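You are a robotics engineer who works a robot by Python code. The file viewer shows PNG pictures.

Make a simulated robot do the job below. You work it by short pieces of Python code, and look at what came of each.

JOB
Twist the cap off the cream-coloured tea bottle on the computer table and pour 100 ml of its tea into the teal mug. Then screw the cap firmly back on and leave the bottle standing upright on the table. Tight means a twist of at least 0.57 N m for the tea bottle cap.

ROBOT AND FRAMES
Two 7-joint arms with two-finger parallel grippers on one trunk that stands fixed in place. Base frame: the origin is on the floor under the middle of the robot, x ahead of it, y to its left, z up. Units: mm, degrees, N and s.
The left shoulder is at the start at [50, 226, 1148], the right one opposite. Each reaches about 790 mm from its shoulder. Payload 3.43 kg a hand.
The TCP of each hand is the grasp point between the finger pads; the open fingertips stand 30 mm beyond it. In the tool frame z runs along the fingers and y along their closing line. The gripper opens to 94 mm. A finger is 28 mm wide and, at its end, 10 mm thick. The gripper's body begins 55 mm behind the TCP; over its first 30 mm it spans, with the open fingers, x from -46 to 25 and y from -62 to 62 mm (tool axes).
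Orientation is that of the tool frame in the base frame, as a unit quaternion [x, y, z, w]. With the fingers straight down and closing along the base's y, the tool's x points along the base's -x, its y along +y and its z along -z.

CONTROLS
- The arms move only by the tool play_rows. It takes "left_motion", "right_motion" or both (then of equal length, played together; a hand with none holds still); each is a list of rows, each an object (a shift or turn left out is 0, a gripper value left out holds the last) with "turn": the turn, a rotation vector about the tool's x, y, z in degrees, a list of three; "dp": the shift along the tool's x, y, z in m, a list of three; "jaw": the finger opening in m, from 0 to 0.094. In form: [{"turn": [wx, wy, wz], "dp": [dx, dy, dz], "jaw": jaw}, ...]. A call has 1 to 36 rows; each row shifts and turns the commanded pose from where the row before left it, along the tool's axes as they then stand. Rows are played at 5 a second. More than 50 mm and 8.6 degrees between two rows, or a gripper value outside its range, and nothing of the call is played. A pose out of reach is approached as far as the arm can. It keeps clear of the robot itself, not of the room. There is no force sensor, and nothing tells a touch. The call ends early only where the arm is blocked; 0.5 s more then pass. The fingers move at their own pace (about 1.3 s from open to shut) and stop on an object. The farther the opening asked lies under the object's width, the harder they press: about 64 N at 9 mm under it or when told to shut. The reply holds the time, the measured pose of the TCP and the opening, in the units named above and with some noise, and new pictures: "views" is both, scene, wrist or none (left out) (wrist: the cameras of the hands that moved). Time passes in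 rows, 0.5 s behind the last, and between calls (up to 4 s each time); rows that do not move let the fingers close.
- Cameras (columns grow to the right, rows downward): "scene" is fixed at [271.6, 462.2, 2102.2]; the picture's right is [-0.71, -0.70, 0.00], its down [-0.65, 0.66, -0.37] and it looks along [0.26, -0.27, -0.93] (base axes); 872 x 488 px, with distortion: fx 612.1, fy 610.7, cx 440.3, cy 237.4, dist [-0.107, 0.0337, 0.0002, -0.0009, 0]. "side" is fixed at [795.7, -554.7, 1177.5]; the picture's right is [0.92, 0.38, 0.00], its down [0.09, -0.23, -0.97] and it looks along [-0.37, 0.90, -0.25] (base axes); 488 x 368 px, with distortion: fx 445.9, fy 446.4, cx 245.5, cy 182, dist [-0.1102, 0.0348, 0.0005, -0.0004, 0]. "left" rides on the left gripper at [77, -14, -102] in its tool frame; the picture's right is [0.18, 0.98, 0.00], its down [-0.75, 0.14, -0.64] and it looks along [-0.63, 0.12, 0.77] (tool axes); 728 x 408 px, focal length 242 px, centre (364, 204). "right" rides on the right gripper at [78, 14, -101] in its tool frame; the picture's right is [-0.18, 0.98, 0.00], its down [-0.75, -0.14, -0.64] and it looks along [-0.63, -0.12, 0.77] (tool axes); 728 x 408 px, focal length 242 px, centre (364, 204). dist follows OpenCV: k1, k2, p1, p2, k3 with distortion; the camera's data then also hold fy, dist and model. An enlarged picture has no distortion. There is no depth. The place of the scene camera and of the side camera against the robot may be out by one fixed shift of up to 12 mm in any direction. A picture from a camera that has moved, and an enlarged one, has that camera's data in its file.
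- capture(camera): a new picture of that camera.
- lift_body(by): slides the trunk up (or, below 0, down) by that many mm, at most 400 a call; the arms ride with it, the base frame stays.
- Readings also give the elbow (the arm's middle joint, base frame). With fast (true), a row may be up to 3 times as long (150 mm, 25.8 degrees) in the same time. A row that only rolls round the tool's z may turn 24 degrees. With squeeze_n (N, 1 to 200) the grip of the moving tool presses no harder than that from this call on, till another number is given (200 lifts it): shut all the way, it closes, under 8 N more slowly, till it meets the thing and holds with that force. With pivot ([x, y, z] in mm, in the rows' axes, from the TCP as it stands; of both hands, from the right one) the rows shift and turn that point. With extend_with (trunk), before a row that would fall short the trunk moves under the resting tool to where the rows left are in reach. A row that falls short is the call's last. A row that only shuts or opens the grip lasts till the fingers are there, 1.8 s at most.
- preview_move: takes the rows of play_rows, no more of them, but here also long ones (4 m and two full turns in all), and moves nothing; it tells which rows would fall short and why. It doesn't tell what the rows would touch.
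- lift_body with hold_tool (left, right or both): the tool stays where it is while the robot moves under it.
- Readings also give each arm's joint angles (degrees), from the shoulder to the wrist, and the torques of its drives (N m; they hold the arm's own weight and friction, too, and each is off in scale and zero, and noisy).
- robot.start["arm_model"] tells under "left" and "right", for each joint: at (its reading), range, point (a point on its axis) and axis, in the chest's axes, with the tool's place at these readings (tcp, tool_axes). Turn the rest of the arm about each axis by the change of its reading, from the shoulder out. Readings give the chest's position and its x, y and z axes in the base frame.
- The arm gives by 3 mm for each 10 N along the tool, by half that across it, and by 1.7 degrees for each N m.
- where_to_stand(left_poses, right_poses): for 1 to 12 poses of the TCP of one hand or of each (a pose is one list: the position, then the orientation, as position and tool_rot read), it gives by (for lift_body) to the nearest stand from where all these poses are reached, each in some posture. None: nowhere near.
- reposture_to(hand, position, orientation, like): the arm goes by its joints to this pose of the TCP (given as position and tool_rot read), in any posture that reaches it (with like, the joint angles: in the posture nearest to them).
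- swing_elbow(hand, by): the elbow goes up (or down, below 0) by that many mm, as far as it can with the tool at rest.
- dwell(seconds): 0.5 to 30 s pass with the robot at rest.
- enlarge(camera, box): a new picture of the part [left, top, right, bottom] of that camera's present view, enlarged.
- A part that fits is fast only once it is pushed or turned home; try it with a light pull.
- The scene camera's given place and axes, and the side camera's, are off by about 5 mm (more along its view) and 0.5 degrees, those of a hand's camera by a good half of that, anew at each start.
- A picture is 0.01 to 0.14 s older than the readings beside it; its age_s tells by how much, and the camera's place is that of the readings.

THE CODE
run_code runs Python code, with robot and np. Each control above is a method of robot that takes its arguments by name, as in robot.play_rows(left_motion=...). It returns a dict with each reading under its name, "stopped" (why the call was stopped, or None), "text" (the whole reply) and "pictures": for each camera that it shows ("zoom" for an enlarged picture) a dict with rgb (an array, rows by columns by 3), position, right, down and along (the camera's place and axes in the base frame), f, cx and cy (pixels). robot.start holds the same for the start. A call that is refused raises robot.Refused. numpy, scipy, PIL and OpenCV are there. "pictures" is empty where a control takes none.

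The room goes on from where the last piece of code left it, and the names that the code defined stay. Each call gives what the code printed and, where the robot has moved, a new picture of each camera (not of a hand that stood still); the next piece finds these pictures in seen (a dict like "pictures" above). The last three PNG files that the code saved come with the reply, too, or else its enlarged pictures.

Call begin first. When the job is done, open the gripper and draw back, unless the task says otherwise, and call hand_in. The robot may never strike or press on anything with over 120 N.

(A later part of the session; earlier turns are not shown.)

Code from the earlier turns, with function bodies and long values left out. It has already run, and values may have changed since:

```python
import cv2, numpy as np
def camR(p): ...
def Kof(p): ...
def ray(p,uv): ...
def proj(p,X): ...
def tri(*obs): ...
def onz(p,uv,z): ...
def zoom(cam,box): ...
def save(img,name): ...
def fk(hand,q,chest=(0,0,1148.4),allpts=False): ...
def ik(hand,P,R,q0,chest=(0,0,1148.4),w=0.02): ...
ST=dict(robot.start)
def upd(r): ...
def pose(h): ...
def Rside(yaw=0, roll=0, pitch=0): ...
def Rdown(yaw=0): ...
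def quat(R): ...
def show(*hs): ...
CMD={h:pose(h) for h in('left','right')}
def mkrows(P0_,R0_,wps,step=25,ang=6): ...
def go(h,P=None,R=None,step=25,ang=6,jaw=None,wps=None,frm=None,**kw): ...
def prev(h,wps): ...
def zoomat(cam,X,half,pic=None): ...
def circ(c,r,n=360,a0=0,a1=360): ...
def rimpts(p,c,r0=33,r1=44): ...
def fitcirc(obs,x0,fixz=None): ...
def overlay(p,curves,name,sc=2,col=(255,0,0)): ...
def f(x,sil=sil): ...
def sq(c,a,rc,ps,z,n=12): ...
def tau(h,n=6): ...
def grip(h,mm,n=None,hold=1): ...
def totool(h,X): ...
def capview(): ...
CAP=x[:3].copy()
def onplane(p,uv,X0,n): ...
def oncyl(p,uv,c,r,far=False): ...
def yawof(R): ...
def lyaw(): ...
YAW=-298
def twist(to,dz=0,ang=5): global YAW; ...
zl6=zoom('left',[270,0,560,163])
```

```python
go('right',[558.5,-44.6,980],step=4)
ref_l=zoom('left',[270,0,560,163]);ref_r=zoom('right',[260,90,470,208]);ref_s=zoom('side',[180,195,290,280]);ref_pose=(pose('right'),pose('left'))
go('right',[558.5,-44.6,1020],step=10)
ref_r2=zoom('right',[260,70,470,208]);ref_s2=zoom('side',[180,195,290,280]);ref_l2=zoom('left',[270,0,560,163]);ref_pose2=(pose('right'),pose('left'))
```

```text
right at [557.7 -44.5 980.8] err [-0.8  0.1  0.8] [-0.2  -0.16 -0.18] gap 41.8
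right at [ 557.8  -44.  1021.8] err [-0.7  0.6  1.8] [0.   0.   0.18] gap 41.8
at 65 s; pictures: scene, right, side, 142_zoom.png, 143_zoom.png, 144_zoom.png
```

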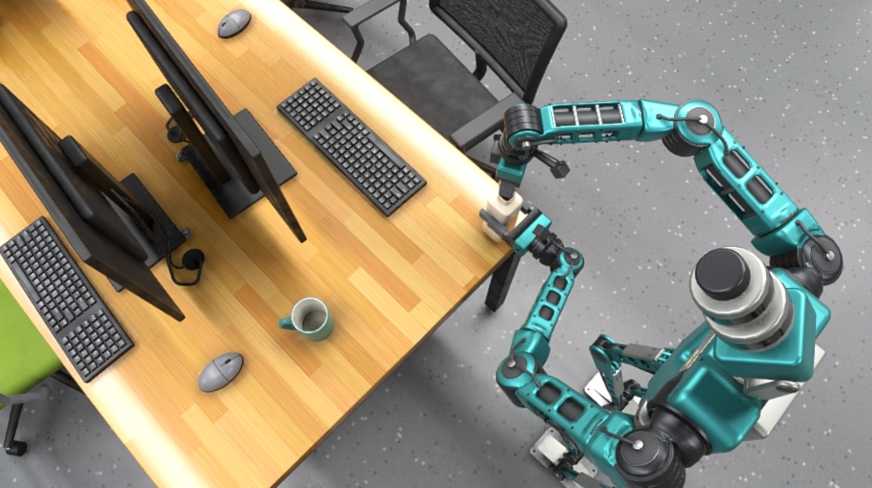

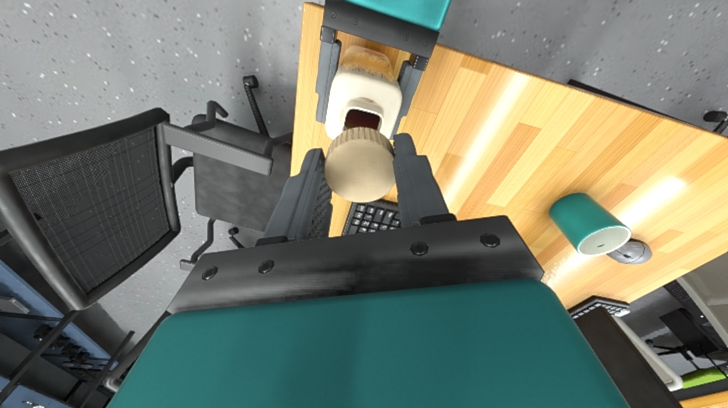

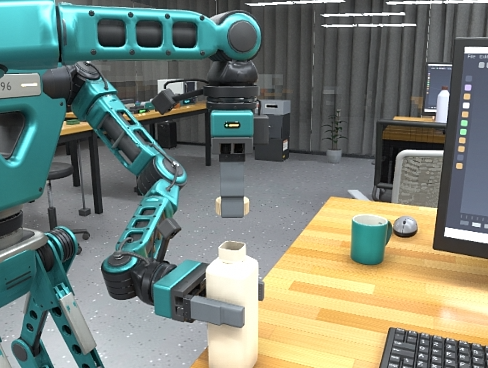

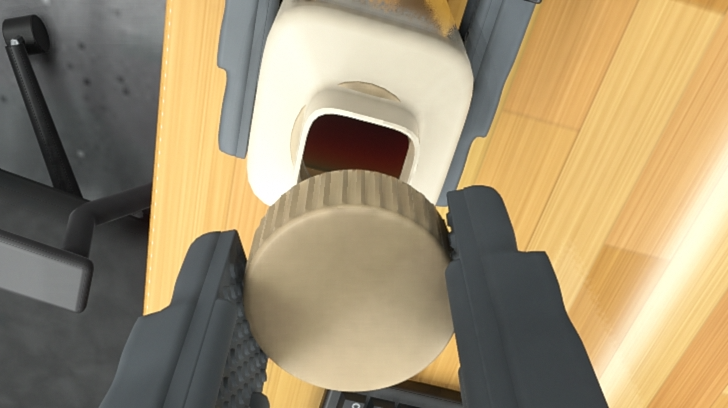

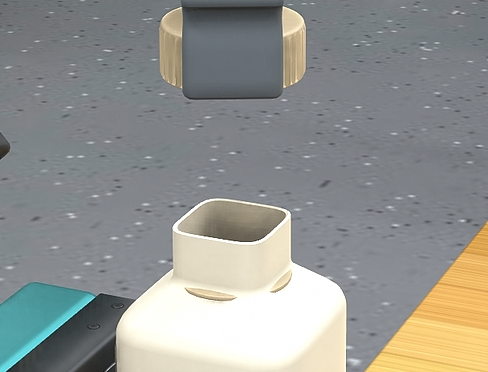

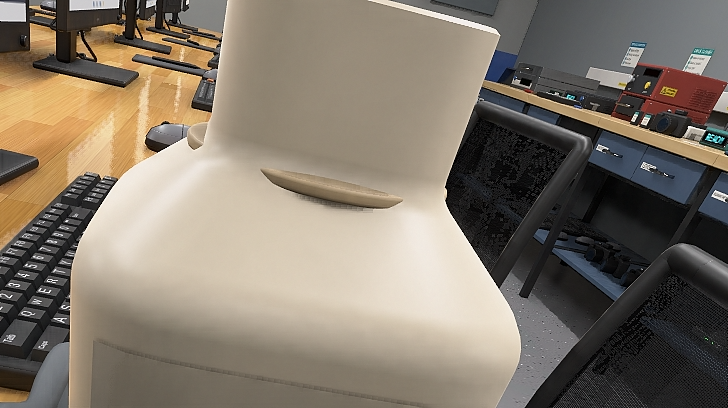

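```python
MOUTH=np.array([557.8,-45.2,939.])
go('right',[600,-30,1000]);i1=zoomat('right',MOUTH,36)
go('right',[560,-20,1035]);i2=zoomat('right',MOUTH,36)
go('right',[590,-70,1000]);i3=zoomat('right',MOUTH,36)
```

```text
right at [ 595.5  -30.2 1001.8] err [-4.5 -0.2  1.8] [-0.02  0.11  0.29] gap 41.8
right at [ 558.2  -20.1 1034.7] err [-1.8 -0.1 -0.3] [-0.11 -0.02  0.29] gap 41.8
right at [ 589.1  -69.4 1001.1] err [-0.9  0.6  1.1] [-0.14  0.09  0.29] gap 41.8
at 68 s; pictures: scene, right, left, side, 148_zoom.png, 151_zoom.png, 154_zoom.png
```

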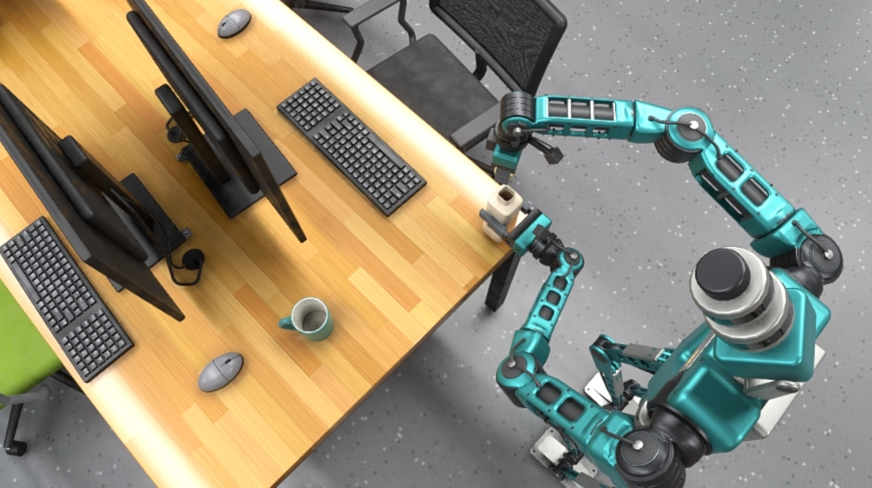

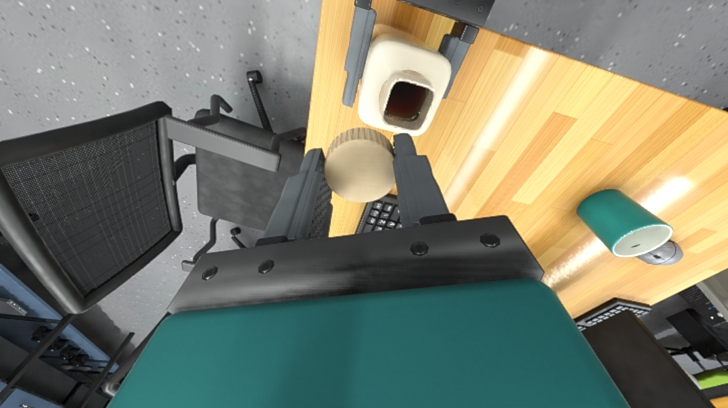

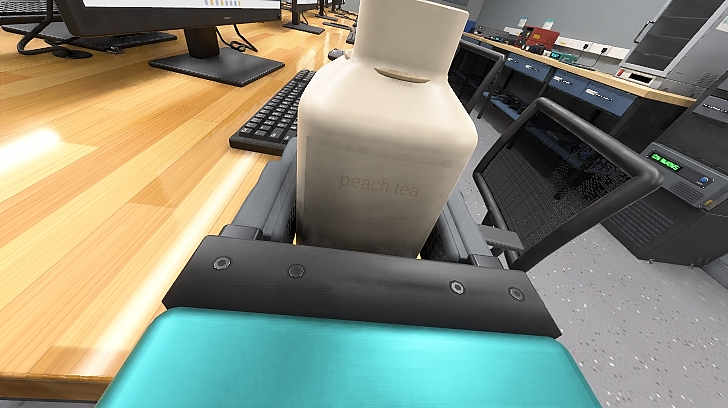

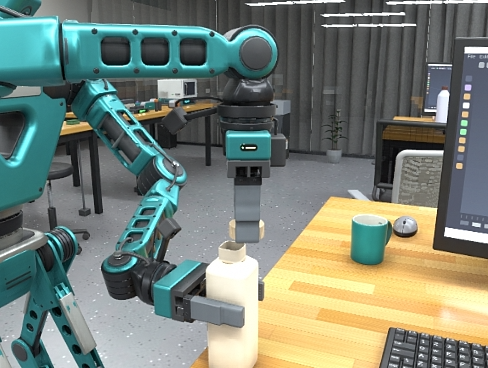

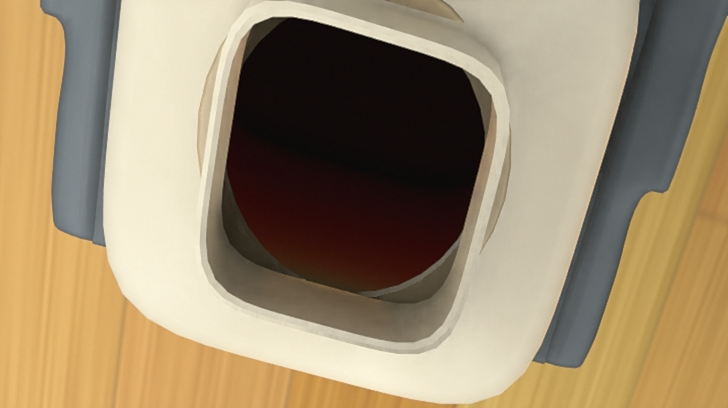

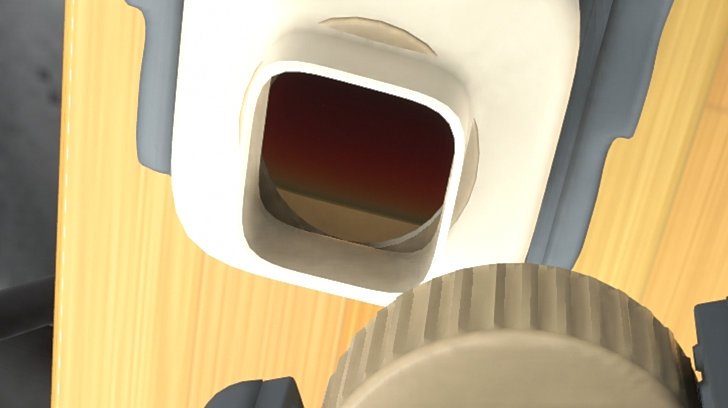

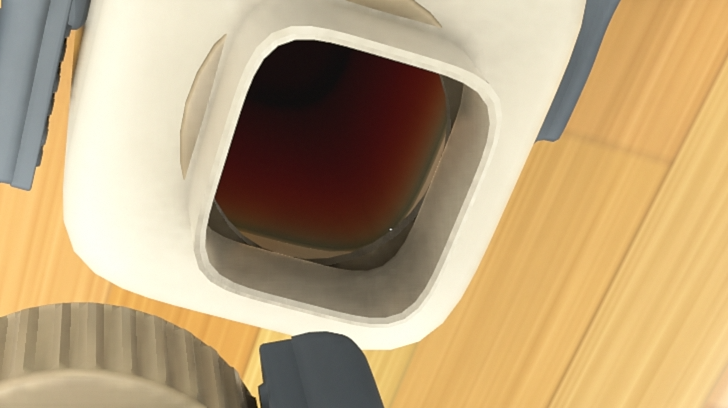

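```python
for p,uv in[(i2,(340,206)),(i2,(290,191)),(i3,(290,249)),(i3,(260,243))]: print(onplane(p,uv,[587.3,0,0],[1,0,0]))
print(onplane(i3,(440,140),[0,-45.2+29.5,0],[0,1,0]))
for p,pts in[(i1,[(380,22),(335,337),(209,150),(485,240)]),(i2,[(370,72),(340,275),(248,160),(456,200)]),(i3,[(390,45),(305,315),(221,150),(466,215)])]:
    print([onz(p,uv,936).round(1).tolist() for uv in pts])
pl=seen['left'];P_,R_=pose('left')
print('lip left cam',[totool('left',onplane(ref_l2,uv,[557.8-16.3,0,0],[1,0,0])) for uv in[(400,7),(470,25)]])
print('cap axis in left tool',totool('left',[557.8,-45.2,939]))
# simple volume model
def bottle_pts(shape):
    g=np.mgrid[-35:35.1:1,-35:35.1:1,2:192:1].reshape(3,-1).T.astype(float)
    zz=g[:,2];k=np.interp(zz,[0,160,164,174,192],[1,1,0.9,0.52,0.52])
    if shape=='sq':
        a=29.5*k;rc=9*k;dx=np.maximum(abs(g[:,0])-(a-rc),0);dy=np.maximum(abs(g[:,1])-(a-rc),0);m=np.hypot(dx,dy)<=rc;lip=15.3
    else: m=np.hypot(g[:,0],g[:,1])<=32.7*k;lip=17
    return g[m],lip
for sh in('sq','rd'):
    g,lip=bottle_pts(sh)
    print(sh,'vol at level',[(h,round((g[:,2]<h).sum()/1000)) for h in(110,120,130,140,150,192)])
    print([(t,round(((g[:,2]-192)*np.cos(np.radians(t))-(g[:,1]-lip)*np.sin(np.radians(t))<0).sum()/1000)) for t in range(40,96,4)])
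```

```text
[587.3  -51.85 867.47]
[587.3  -61.92 866.34]
[587.3  -36.   870.24]
[587.3  -41.49 871.24]
[566.45 -15.7  860.9 ]
[[541.7, -47.5, 936.0], [573.5, -45.2, 936.0], [557.8, -62.7, 936.0], [558.9, -31.1, 936.0]]
[[540.8, -47.8, 936.0], [570.7, -47.0, 936.0], [557.0, -62.7, 936.0], [555.1, -32.5, 936.0]]
[[541.6, -48.1, 936.0], [573.4, -46.4, 936.0], [557.1, -62.9, 936.0], [556.7, -32.1, 936.0]]
lip left cam [array([ 79.84,   3.91, -18.04]), array([ 79.8 ,  11.73, -18.06])]
cap axis in left tool [79.29  0.52 -1.73]
sq vol at level [(110, 369), (120, 403), (130, 437), (140, 471), (150, 505), (192, 587)]
[(40, 571), (44, 565), (48, 558), (52, 549), (56, 538), (60, 525), (64, 507), (68, 483), (72, 449), (76, 396), (80, 320), (84, 244), (88, 170), (92, 96)]
rd vol at level [(110, 363), (120, 397), (130, 431), (140, 464), (150, 498), (192, 579)]
[(40, 560), (44, 554), (48, 547), (52, 538), (56, 526), (60, 512), (64, 493), (68, 468), (72, 432), (76, 376), (80, 299), (84, 218), (88, 139), (92, 69)]
at 68 s; pictures: none, as the robot has not moved
```

```python
go('right',[540,-90,1070])
mug_ref=zoom('scene',[266,290,356,340])
LT=np.array([79.5,-16.0,-1.7])
def ppose(th,L):
    R=Rside(0,-th);return np.array(L,float)-R@LT,R
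def clear(P,R):
    # least gap of bottle + fingers to the mug (solid cylinder) and to the table
    pts=[]
    for h in np.arange(-114,80.1,2):
        r=np.interp(h,[-114,48,52,62,80],[34,34,31,19,18])
        for a in np.radians(np.arange(0,360,10)): pts.append([h,r*np.cos(a),r*np.sin(a)-1.7])
    for x in(-14,0,14):
        for z in np.arange(-55,31,5): pts+= [[x,-50,z],[x,50,z]]
    for x in(-46,25):
        for y in(-62,62): pts+=[[x,y,-55],[x,y,-85]]
    W=np.array(pts)@R.T+P
    dr=np.maximum(np.hypot(W[:,0]-687,W[:,1]-417)-40.5,0);dz=np.maximum(W[:,2]-844,0)
    return round(np.hypot(dr,dz).min(),1),round(W[:,2].min()-747,1)
path=[(0,[687,310,990]),(20,[687,345,970]),(40,[687,385,940]),(55,[687,405,912]),(65,[687,412,895]),(72,[687,414,886]),(76,[687,414,882]),(82,[687,414,880])]
for th,L in path: print(th,ppose(th,L)[0],clear(*ppose(th,L)))
wps=[([560,-45,885],Rside()),([590,20,905],Rside()),ppose(*path[0])]
prev('left',wps+[ppose(*p) for p in path[1:]])
go('left',wps=wps[:1],step=6);go('left',wps=wps[1:],step=18);show('left')
```

```text
right at [ 539.4  -87.7 1070.3] err [-0.6  2.3  0.3] [-0.14  0.09  0.29] gap 41.8
0 [688.7 294.  910.5] (np.float64(45.4), np.float64(49.5))
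20 [688.7  302.77 900.77] (np.float64(41.2), np.float64(35.0))
40 [688.7  321.64 889.38] (np.float64(21.2), np.float64(33.2))
55 [688.7  330.7  879.51] (np.float64(6.2), np.float64(39.3))
65 [688.7  333.19 875.9 ] (np.float64(9.5), np.float64(49.9))
72 [688.7  333.45 876.65] (np.float64(10.4), np.float64(56.5))
76 [688.7  332.99 878.29] (np.float64(9.8), np.float64(60.0))
82 [688.7  333.05 884.78] (np.float64(12.4), np.float64(70.0))
every row is in reach
left at [561.8 -45.3 885.6] err [ 1.8 -0.3  0.6] [-0.    0.08  0.16] gap 66.5
left at [689.7 294.1 909.2] err [ 1.   0.1 -1.3] [-0.   -0.    0.16] gap 66.5
left [689.7 294.1 909.2] x [-0.0, 0.0, 1.0] z [1.0, 0.003, 0.0] gap 66.5 
   q [56.4, 41.6, -79.9, 70.1, -50.4, -35.3, -53.8] tau [22.79, 3.44, 6.58, 2.24, -0.77, -0.92, -0.13] elbow [252.3, 416.4, 1014.1]
t 75.0 chest [0.4, -1.0, 1145.2]
at 75 s; pictures: scene, right, left, side, 157_zoom.png
```

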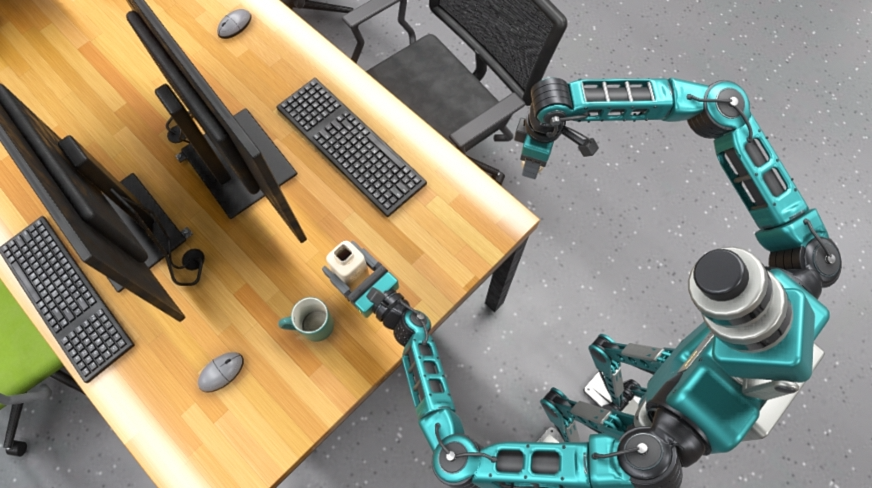

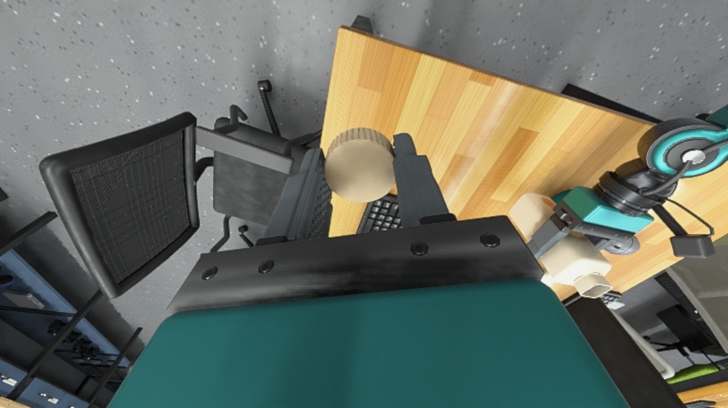

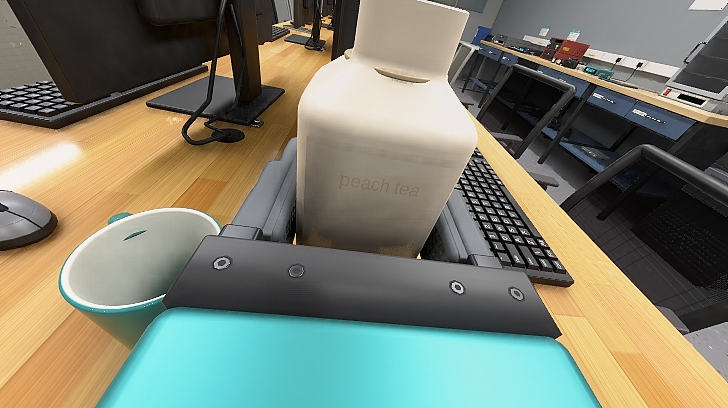

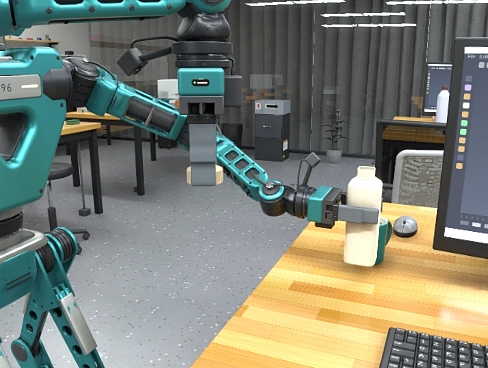

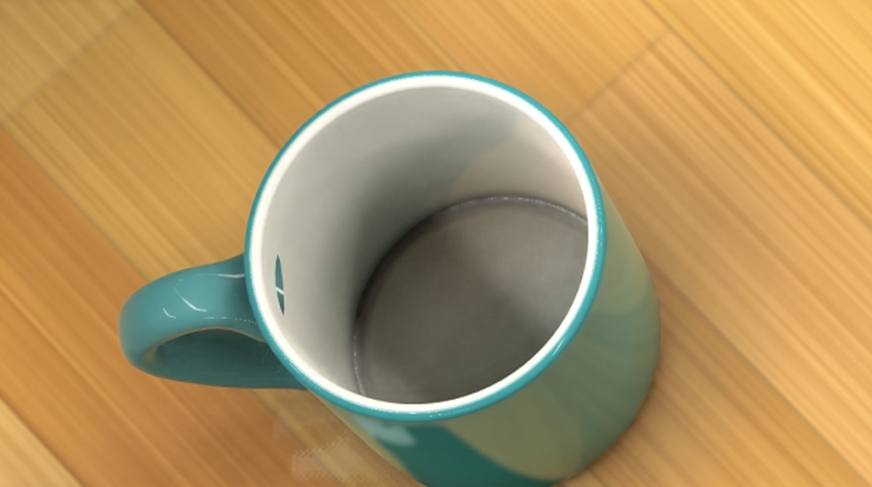

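```python
pts=rimpts(mug_ref,np.array([696.3,424.8,842.9]),30,48)
xs,e=fitcirc([(mug_ref,pts)],[696,425,842.9,38.7],842.9);print(len(pts),xs,e)
def rin(z): return 34.2+(z-754.6)*(36.5-34.2)/(841-754.6)
def vol(z,z0=754.6): 
    zz=np.linspace(z0,z,50);return float(np.trapezoid(np.pi*rin(zz)**2,zz)/1000)
print([(z,round(vol(z),1)) for z in range(760,790,3)])
overlay(mug_ref,[circ([xs[0],xs[1],842.9],xs[3],60),circ([xs[0],xs[1],754.6],34.1,60),circ([xs[0],xs[1],781],rin(781),40,-60,100)],'o1.png')
path=[(20,[687,345,970]),(40,[687,385,942]),(55,[687,403,918]),(60,[687,409,909])]
go('left',wps=[ppose(*p) for p in path],step=10,ang=3);show('left')
zc_=zoom('scene',[250,260,390,340]);save(zc_['rgb'],'o2.png')
```

```text
90 [697.91 423.91 842.9   38.37] 0.6415075193577559
[(760, 19.9), (763, 31.1), (766, 42.3), (769, 53.5), (772, 64.8), (775, 76.2), (778, 87.6), (781, 99.0), (784, 110.5), (787, 122.1)]
left at [689.8 332.6 881.8] err [ 1.1   0.45 -1.31] [ 0.2  -0.1   0.15] gap 66.5
left [689.8 332.6 881.8] x [-0.003, 0.864, 0.503] z [1.0, 0.003, 0.002] gap 66.5 
   q [46.8, 40.1, -65.1, 62.3, -68.9, -27.1, 15.7] tau [22.67, 5.32, 6.06, 2.93, -0.4, -1.01, -0.02] elbow [230.7, 406.2, 990.4]
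t 79.7 chest [0.8, 0.1, 1148.3]
at 80 s; pictures: scene, left, side, o1.png, o2.png
```

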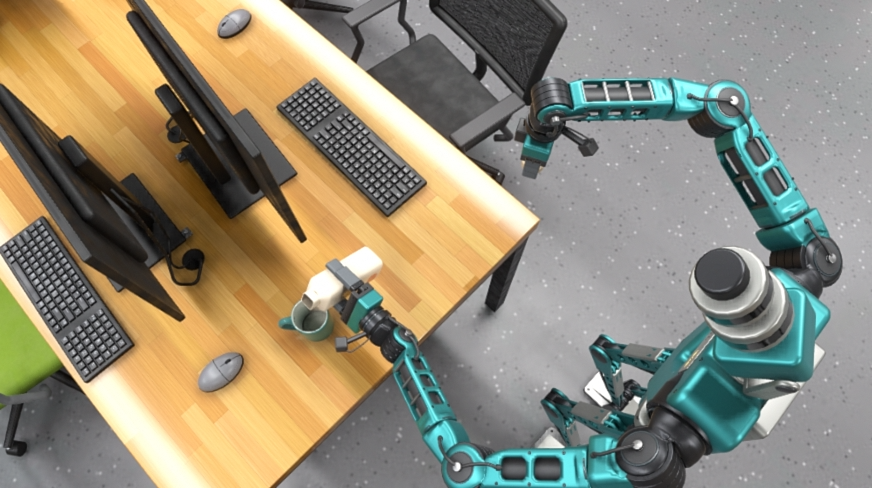

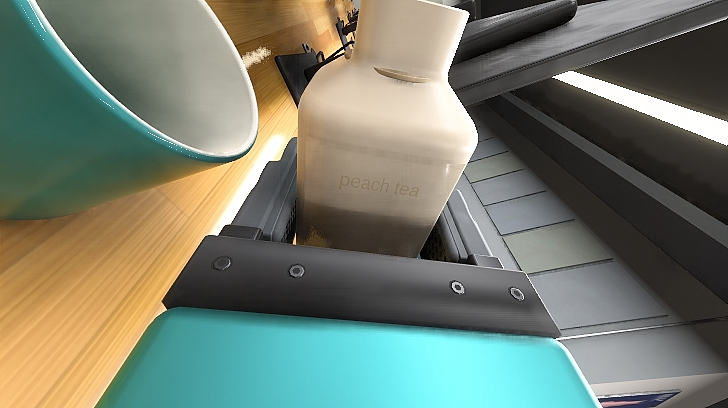

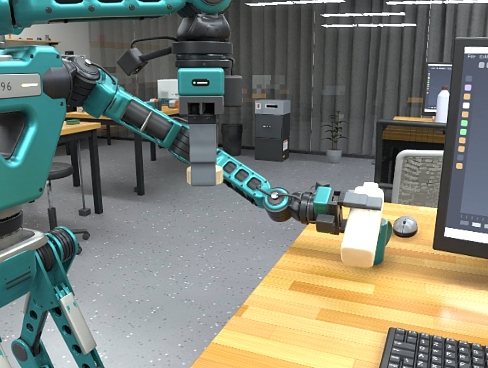

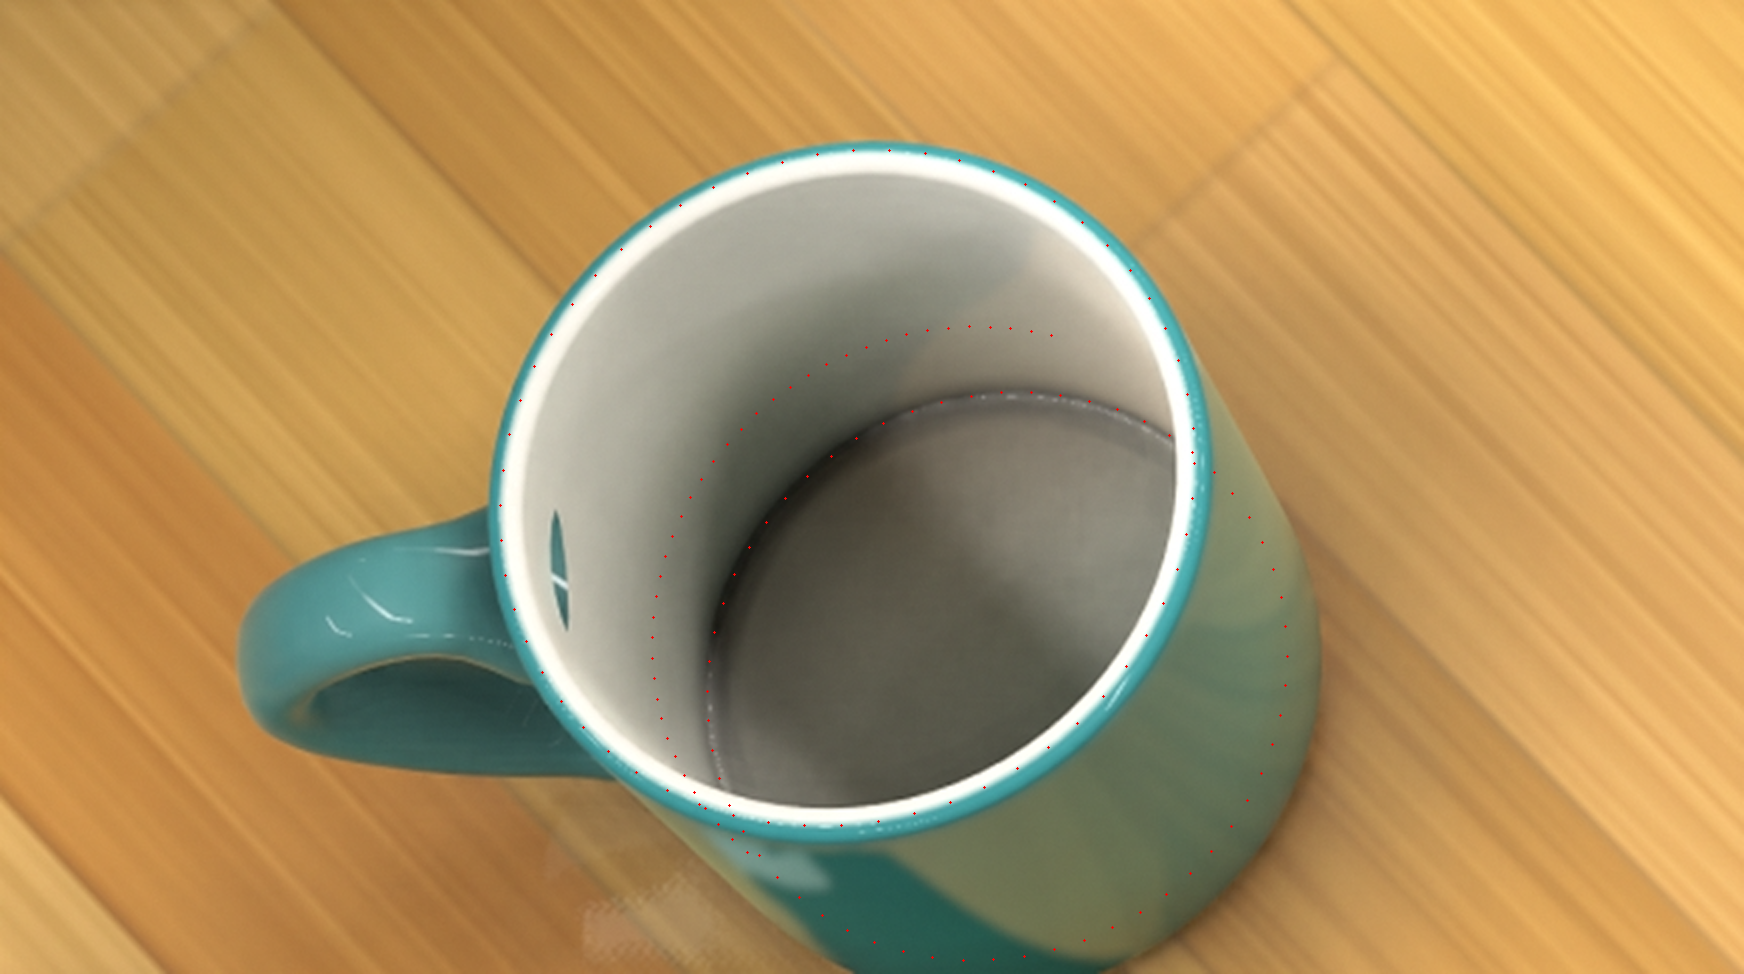

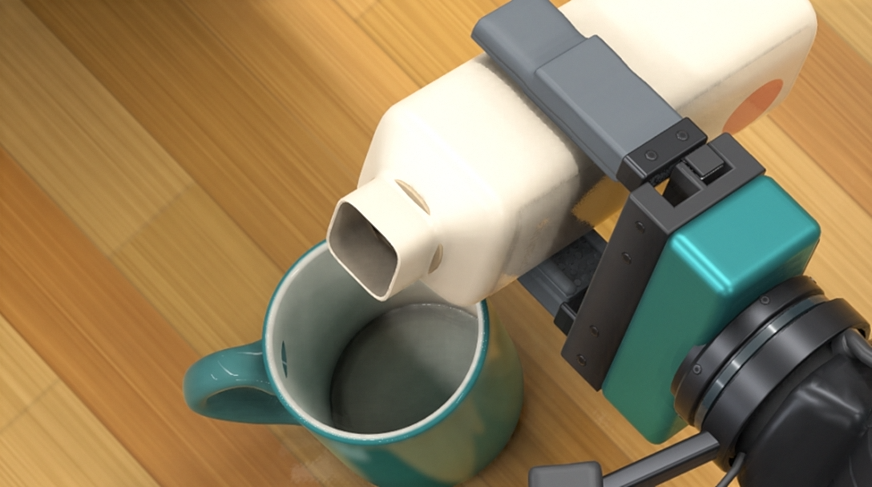

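```python
print('lip vs mug',onz(zc_,(356,273),908)-[xs[0],xs[1],0])
TH=60
def lipat(th): return [686.5,np.interp(th,[55,60,65,70],[403,409,412,413]),np.interp(th,[55,60,65,72,76,82],[918,909,898,888,884,882])]
def tilt(th,ang=1.0,hold=0):
    global TH
    n=max(1,int(np.ceil(abs(th-TH)/ang-1e-6)))
    wps=[ppose(t,lipat(t)) for t in np.linspace(TH,th,n+1)[1:]]
    rows,Pe,Re=mkrows(*CMD['left'],wps,50,8.5)
    rows+=[{}]*hold
    r=upd(robot.play_rows(left_motion=rows))
    if r['stopped'] or 'short' in r['text']: print(r['text'])
    CMD['left']=(Pe,Re);TH=th;lstat()
def lstat():
    p,R=pose('left');print('t',ST['t'],'cmd',TH,'tilt %.2f'%np.degrees(np.arccos(R[2,0])),'lip',p+R@LT,'q',ST['left_joint angles'],'tau',ST['left_joint torques'])
BOX=[266,290,356,340]
tilt(70,1.0,5)
p70=zoom('scene',BOX)
```

```text
lip vs mug [ -2.06  -6.96 908.  ]
t 82.8 cmd 70 tilt 69.85 lip [686.33 412.74 890.77] q [45.4, 39.3, -63.0, 61.6, -71.0, -26.4, 26.2] tau [22.16, 6.2, 5.96, 3.22, -0.43, -1.05, -0.02]
at 83 s; pictures: scene, left, side, 166_zoom.png
```

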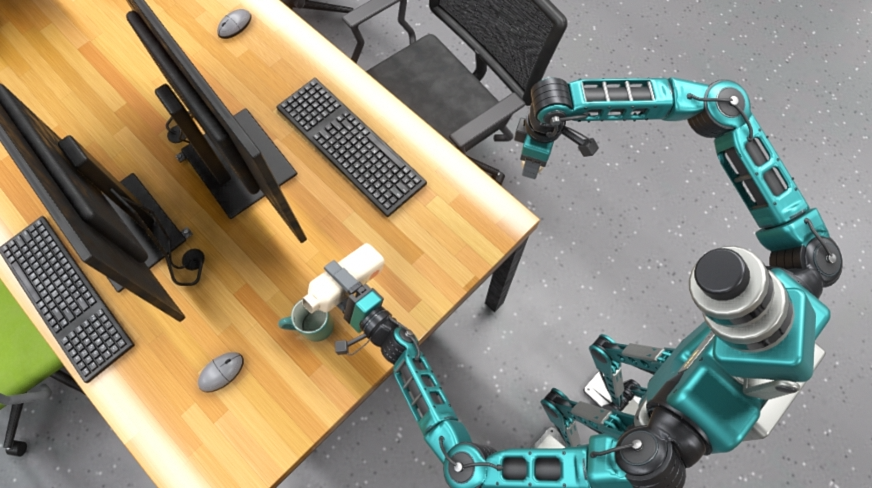

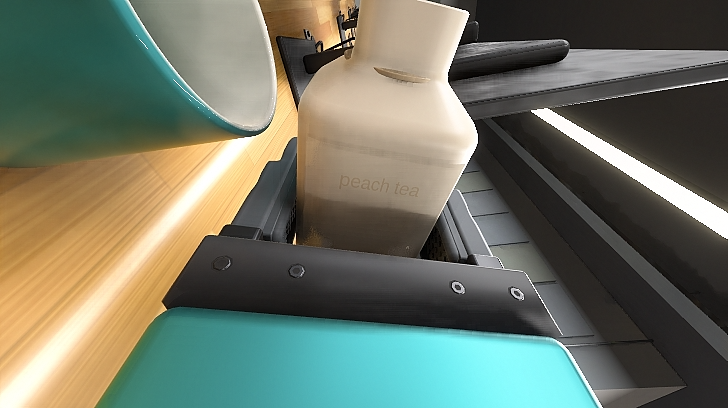

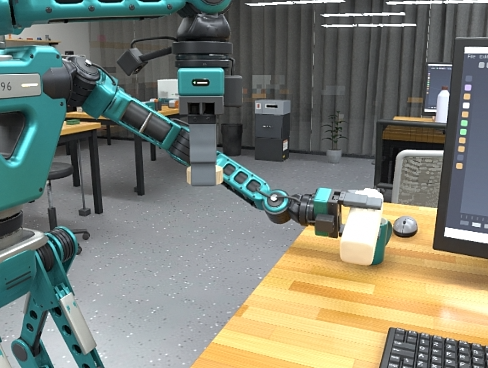

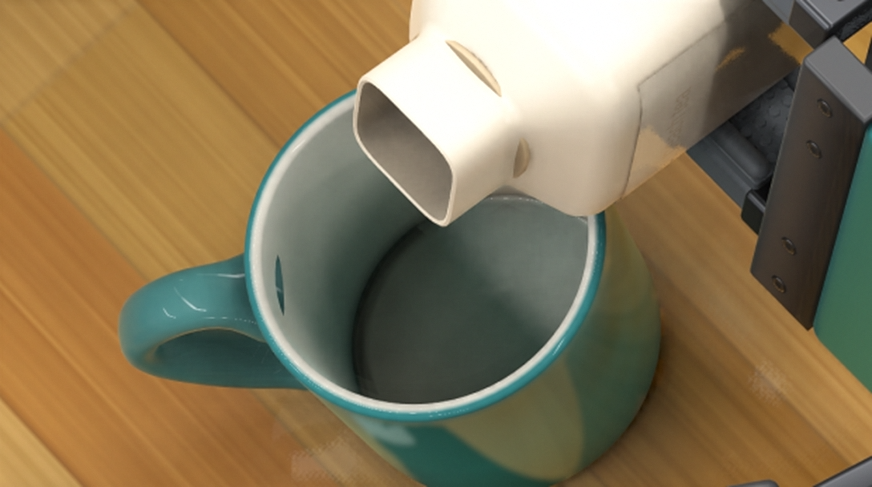

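```python
tilt(72,0.5,6);p72=zoom('scene',BOX)
tilt(73.5,0.5,6);p73=zoom('scene',BOX)
```

```text
t 84.9 cmd 72 tilt 72.05 lip [687.01 412.46 887.37] q [45.2, 39.1, -62.6, 61.5, -71.6, -26.3, 28.5] tau [21.73, 6.02, 6.11, 3.21, -0.44, -1.04, 0.0]
t 86.8 cmd 73.5 tilt 73.45 lip [686.4  411.36 886.41] q [45.0, 39.1, -62.2, 61.9, -71.1, -26.1, 29.1] tau [22.08, 6.18, 6.13, 3.18, -0.44, -1.03, 0.0]
at 87 s; pictures: scene, left, side, 169_zoom.png, 171_zoom.png
```

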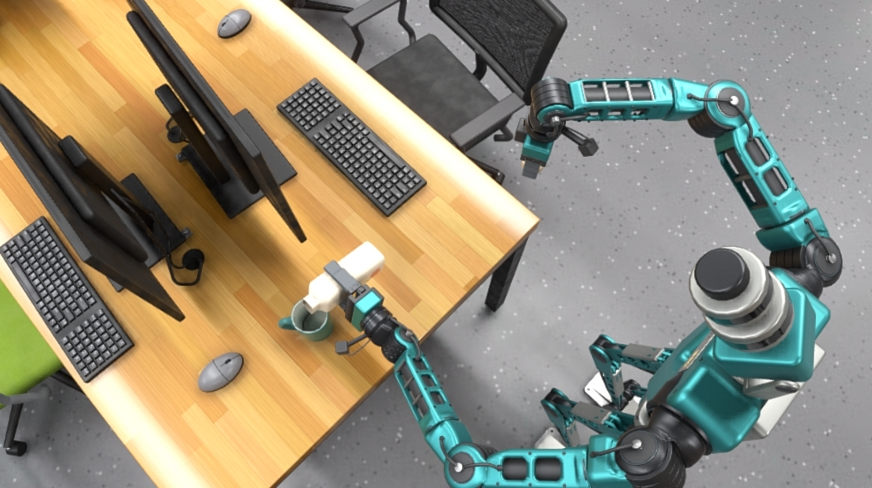

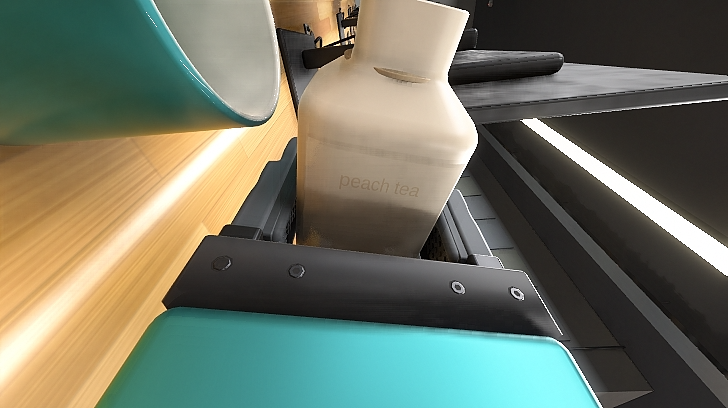

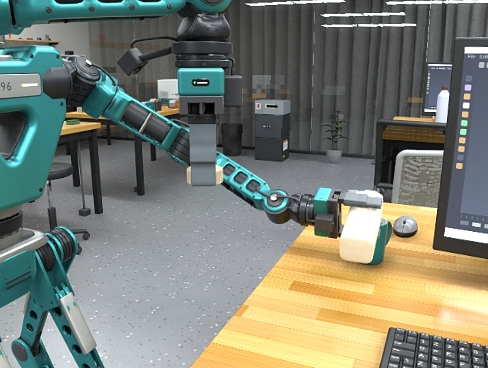

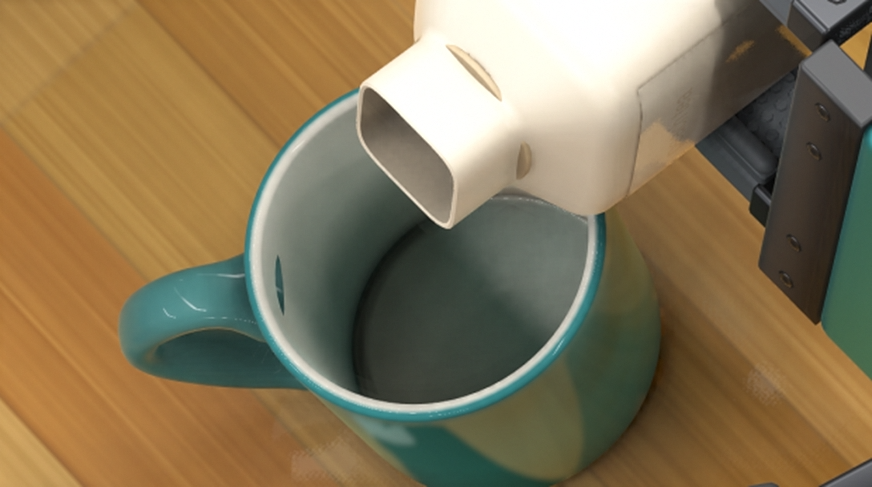

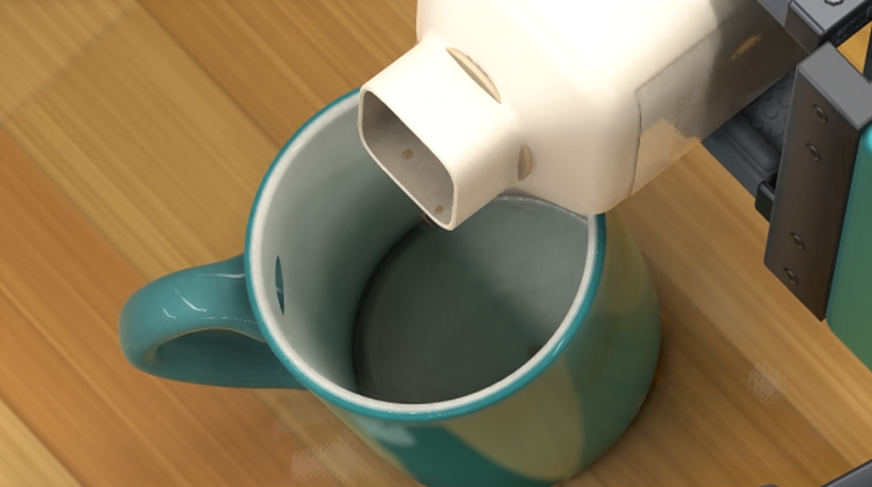

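```python
tilt(75.5,0.5,2);pa=zoom('scene',BOX);la=zoom('left',[150,0,470,180])
upd(robot.dwell(seconds=4));lstat();pb=zoom('scene',BOX)
```

```text
t 88.1 cmd 75.5 tilt 75.75 lip [686.88 411.59 883.67] q [44.9, 39.0, -61.7, 61.8, -70.9, -25.7, 30.8] tau [21.52, 6.75, 6.04, 3.22, -0.51, -1.03, 0.0]
t 92.4 cmd 75.5 tilt 75.64 lip [686.79 411.58 883.63] q [44.9, 39.0, -61.7, 61.8, -71.0, -25.7, 30.9] tau [21.89, 6.03, 6.04, 3.27, -0.43, -1.0, -0.02]
at 93 s; pictures: scene, side, 174_zoom.png, 175_zoom.png, 177_zoom.png
```

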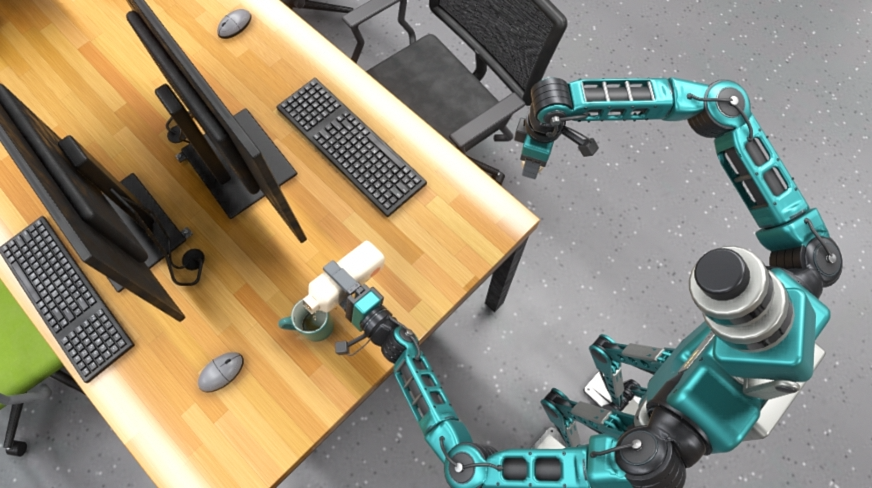

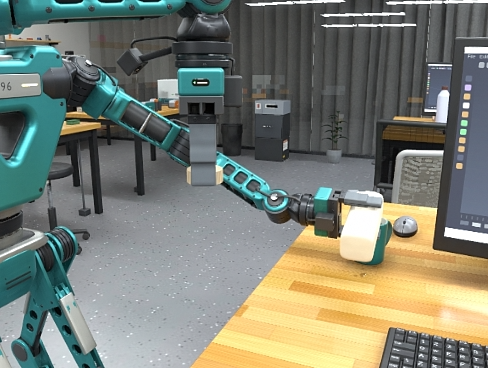

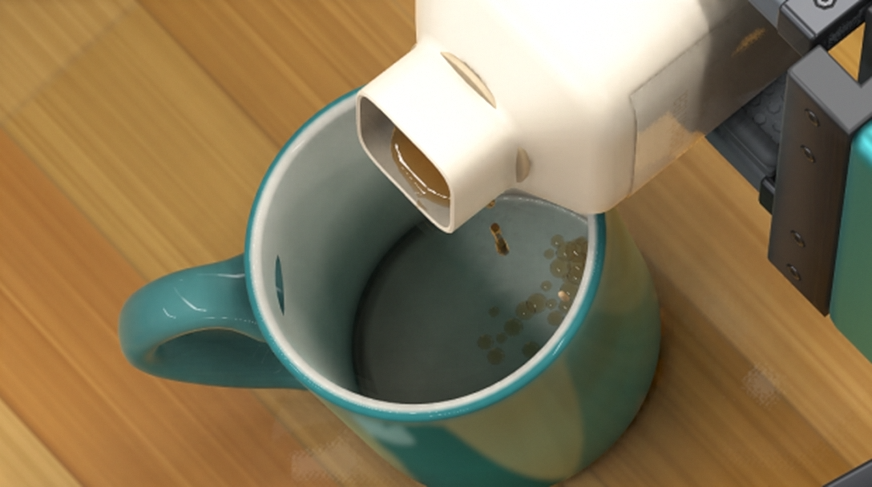

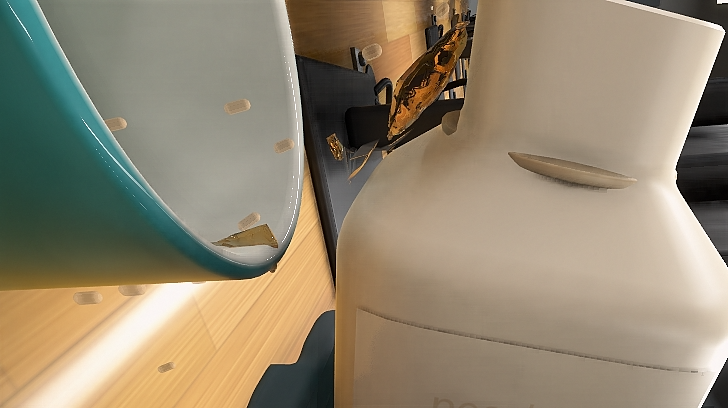

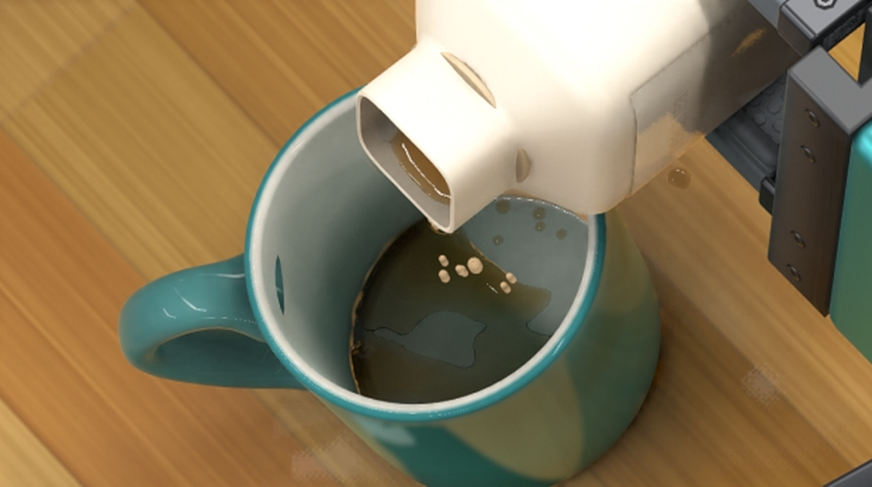

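```python
def lipat(th): return [686.5,np.interp(th,[55,60,65,70],[403,412,422,426]),np.interp(th,[55,60,65,72,76,82],[918,911,902,890,885,882])]
print([clear(*ppose(t,lipat(t))) for t in(55,60,65,70,72,75.5,78,80,82)])
l0=zoom('left',[100,0,470,208])
go('left',*ppose(75.5,lipat(75.5)),step=4);lstat()
pa=zoom('scene',[266,270,386,345]);la=zoom('left',[100,0,470,208])
```

```text
[(np.float64(11.5), np.float64(45.3)), (np.float64(6.4), np.float64(51.7)), (np.float64(0.0), np.float64(56.9)), (np.float64(0.4), np.float64(60.3)), (np.float64(2.3), np.float64(60.5)), (np.float64(5.4), np.float64(62.7)), (np.float64(7.5), np.float64(65.9)), (np.float64(9.1), np.float64(68.9)), (np.float64(10.6), np.float64(72.0))]
left at [688.  345.1 880.6] err [-0.2   0.07 -0.61] [-0.09  0.18 -0.04] gap 66.5
t 98.1 cmd 75.5 tilt 75.59 lip [686.36 426.08 884.9 ] q [45.0, 40.2, -61.6, 61.1, -73.7, -24.8, 34.4] tau [21.27, 7.14, 6.16, 3.41, -0.35, -1.13, -0.02]
at 98 s; pictures: scene, left, side, 179_zoom.png, 181_zoom.png, 182_zoom.png
```

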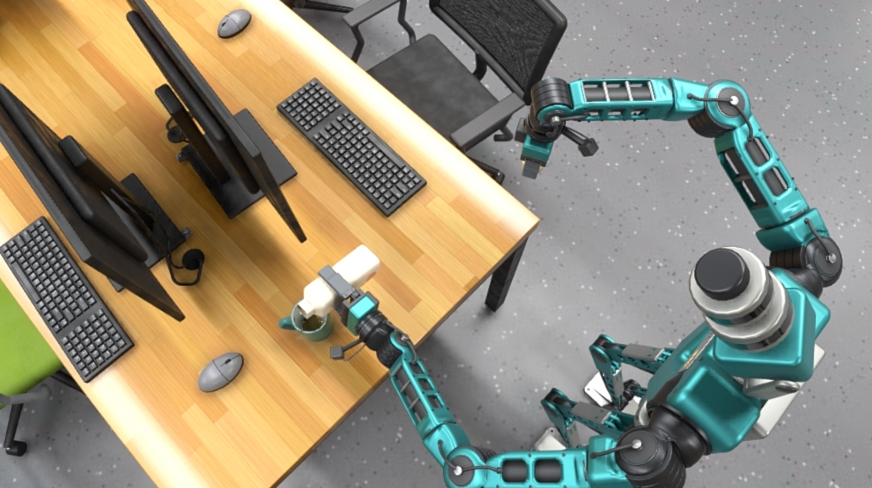

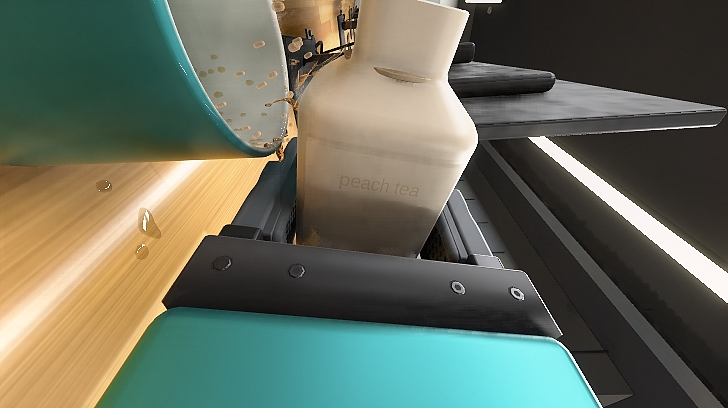

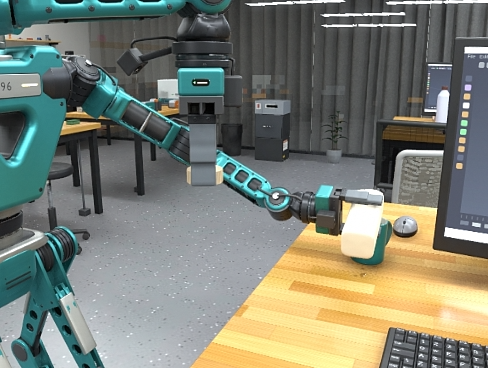

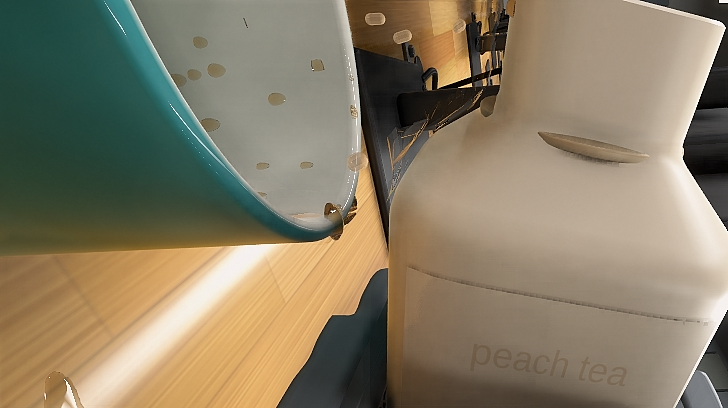

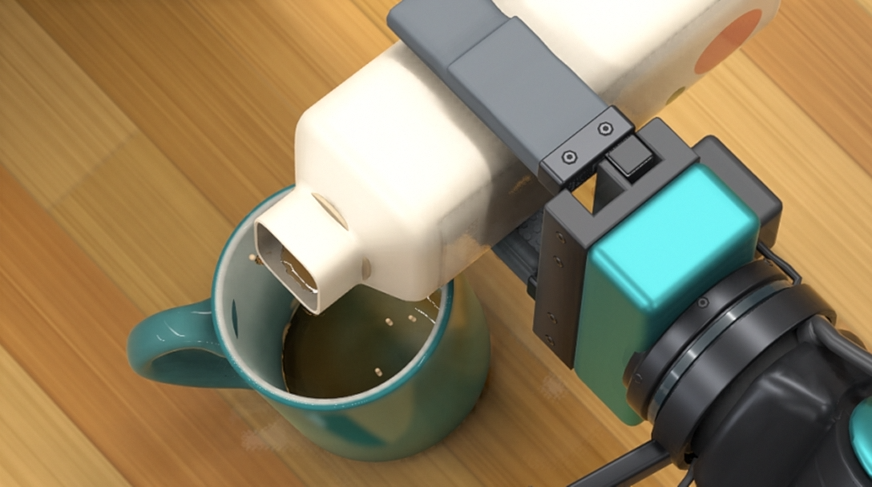

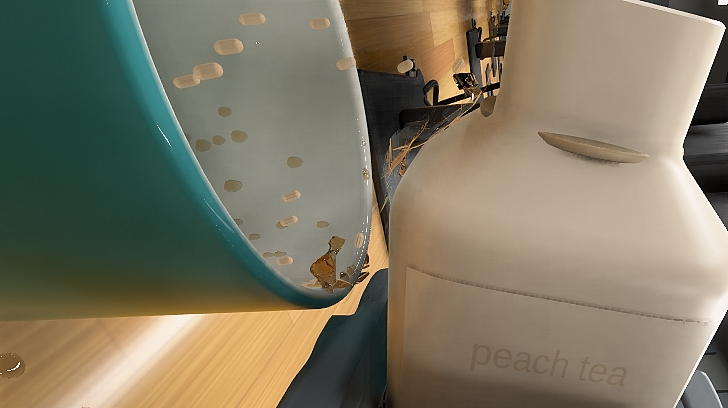

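```python
wps=[ppose(72,[686.5,430,897]),ppose(68,[686.5,432,910])]
print([clear(*w) for w in wps])
l0=zoom('left',[100,0,470,208])
go('left',wps=wps,step=50,ang=8);TH=68;lstat()
l1=zoom('left',[100,0,470,208])
upd(robot.dwell(seconds=2))
pa=zoom('scene',BOX)
```

```text
[(np.float64(0.4), np.float64(67.5)), (np.float64(7.2), np.float64(73.3))]
left at [687.6 351.9 894.1] err [-0.6  -0.4  -0.95] [-0.21 -0.11 -0.02] gap 66.5
t 103.7 cmd 68 tilt 68.21 lip [685.9  431.66 908.75] q [46.0, 42.2, -62.0, 62.9, -71.2, -24.1, 25.6] tau [21.26, 6.1, 6.45, 2.88, -0.42, -1.13, 0.0]
at 106 s; pictures: scene, left, side, 184_zoom.png, 186_zoom.png, 188_zoom.png
```

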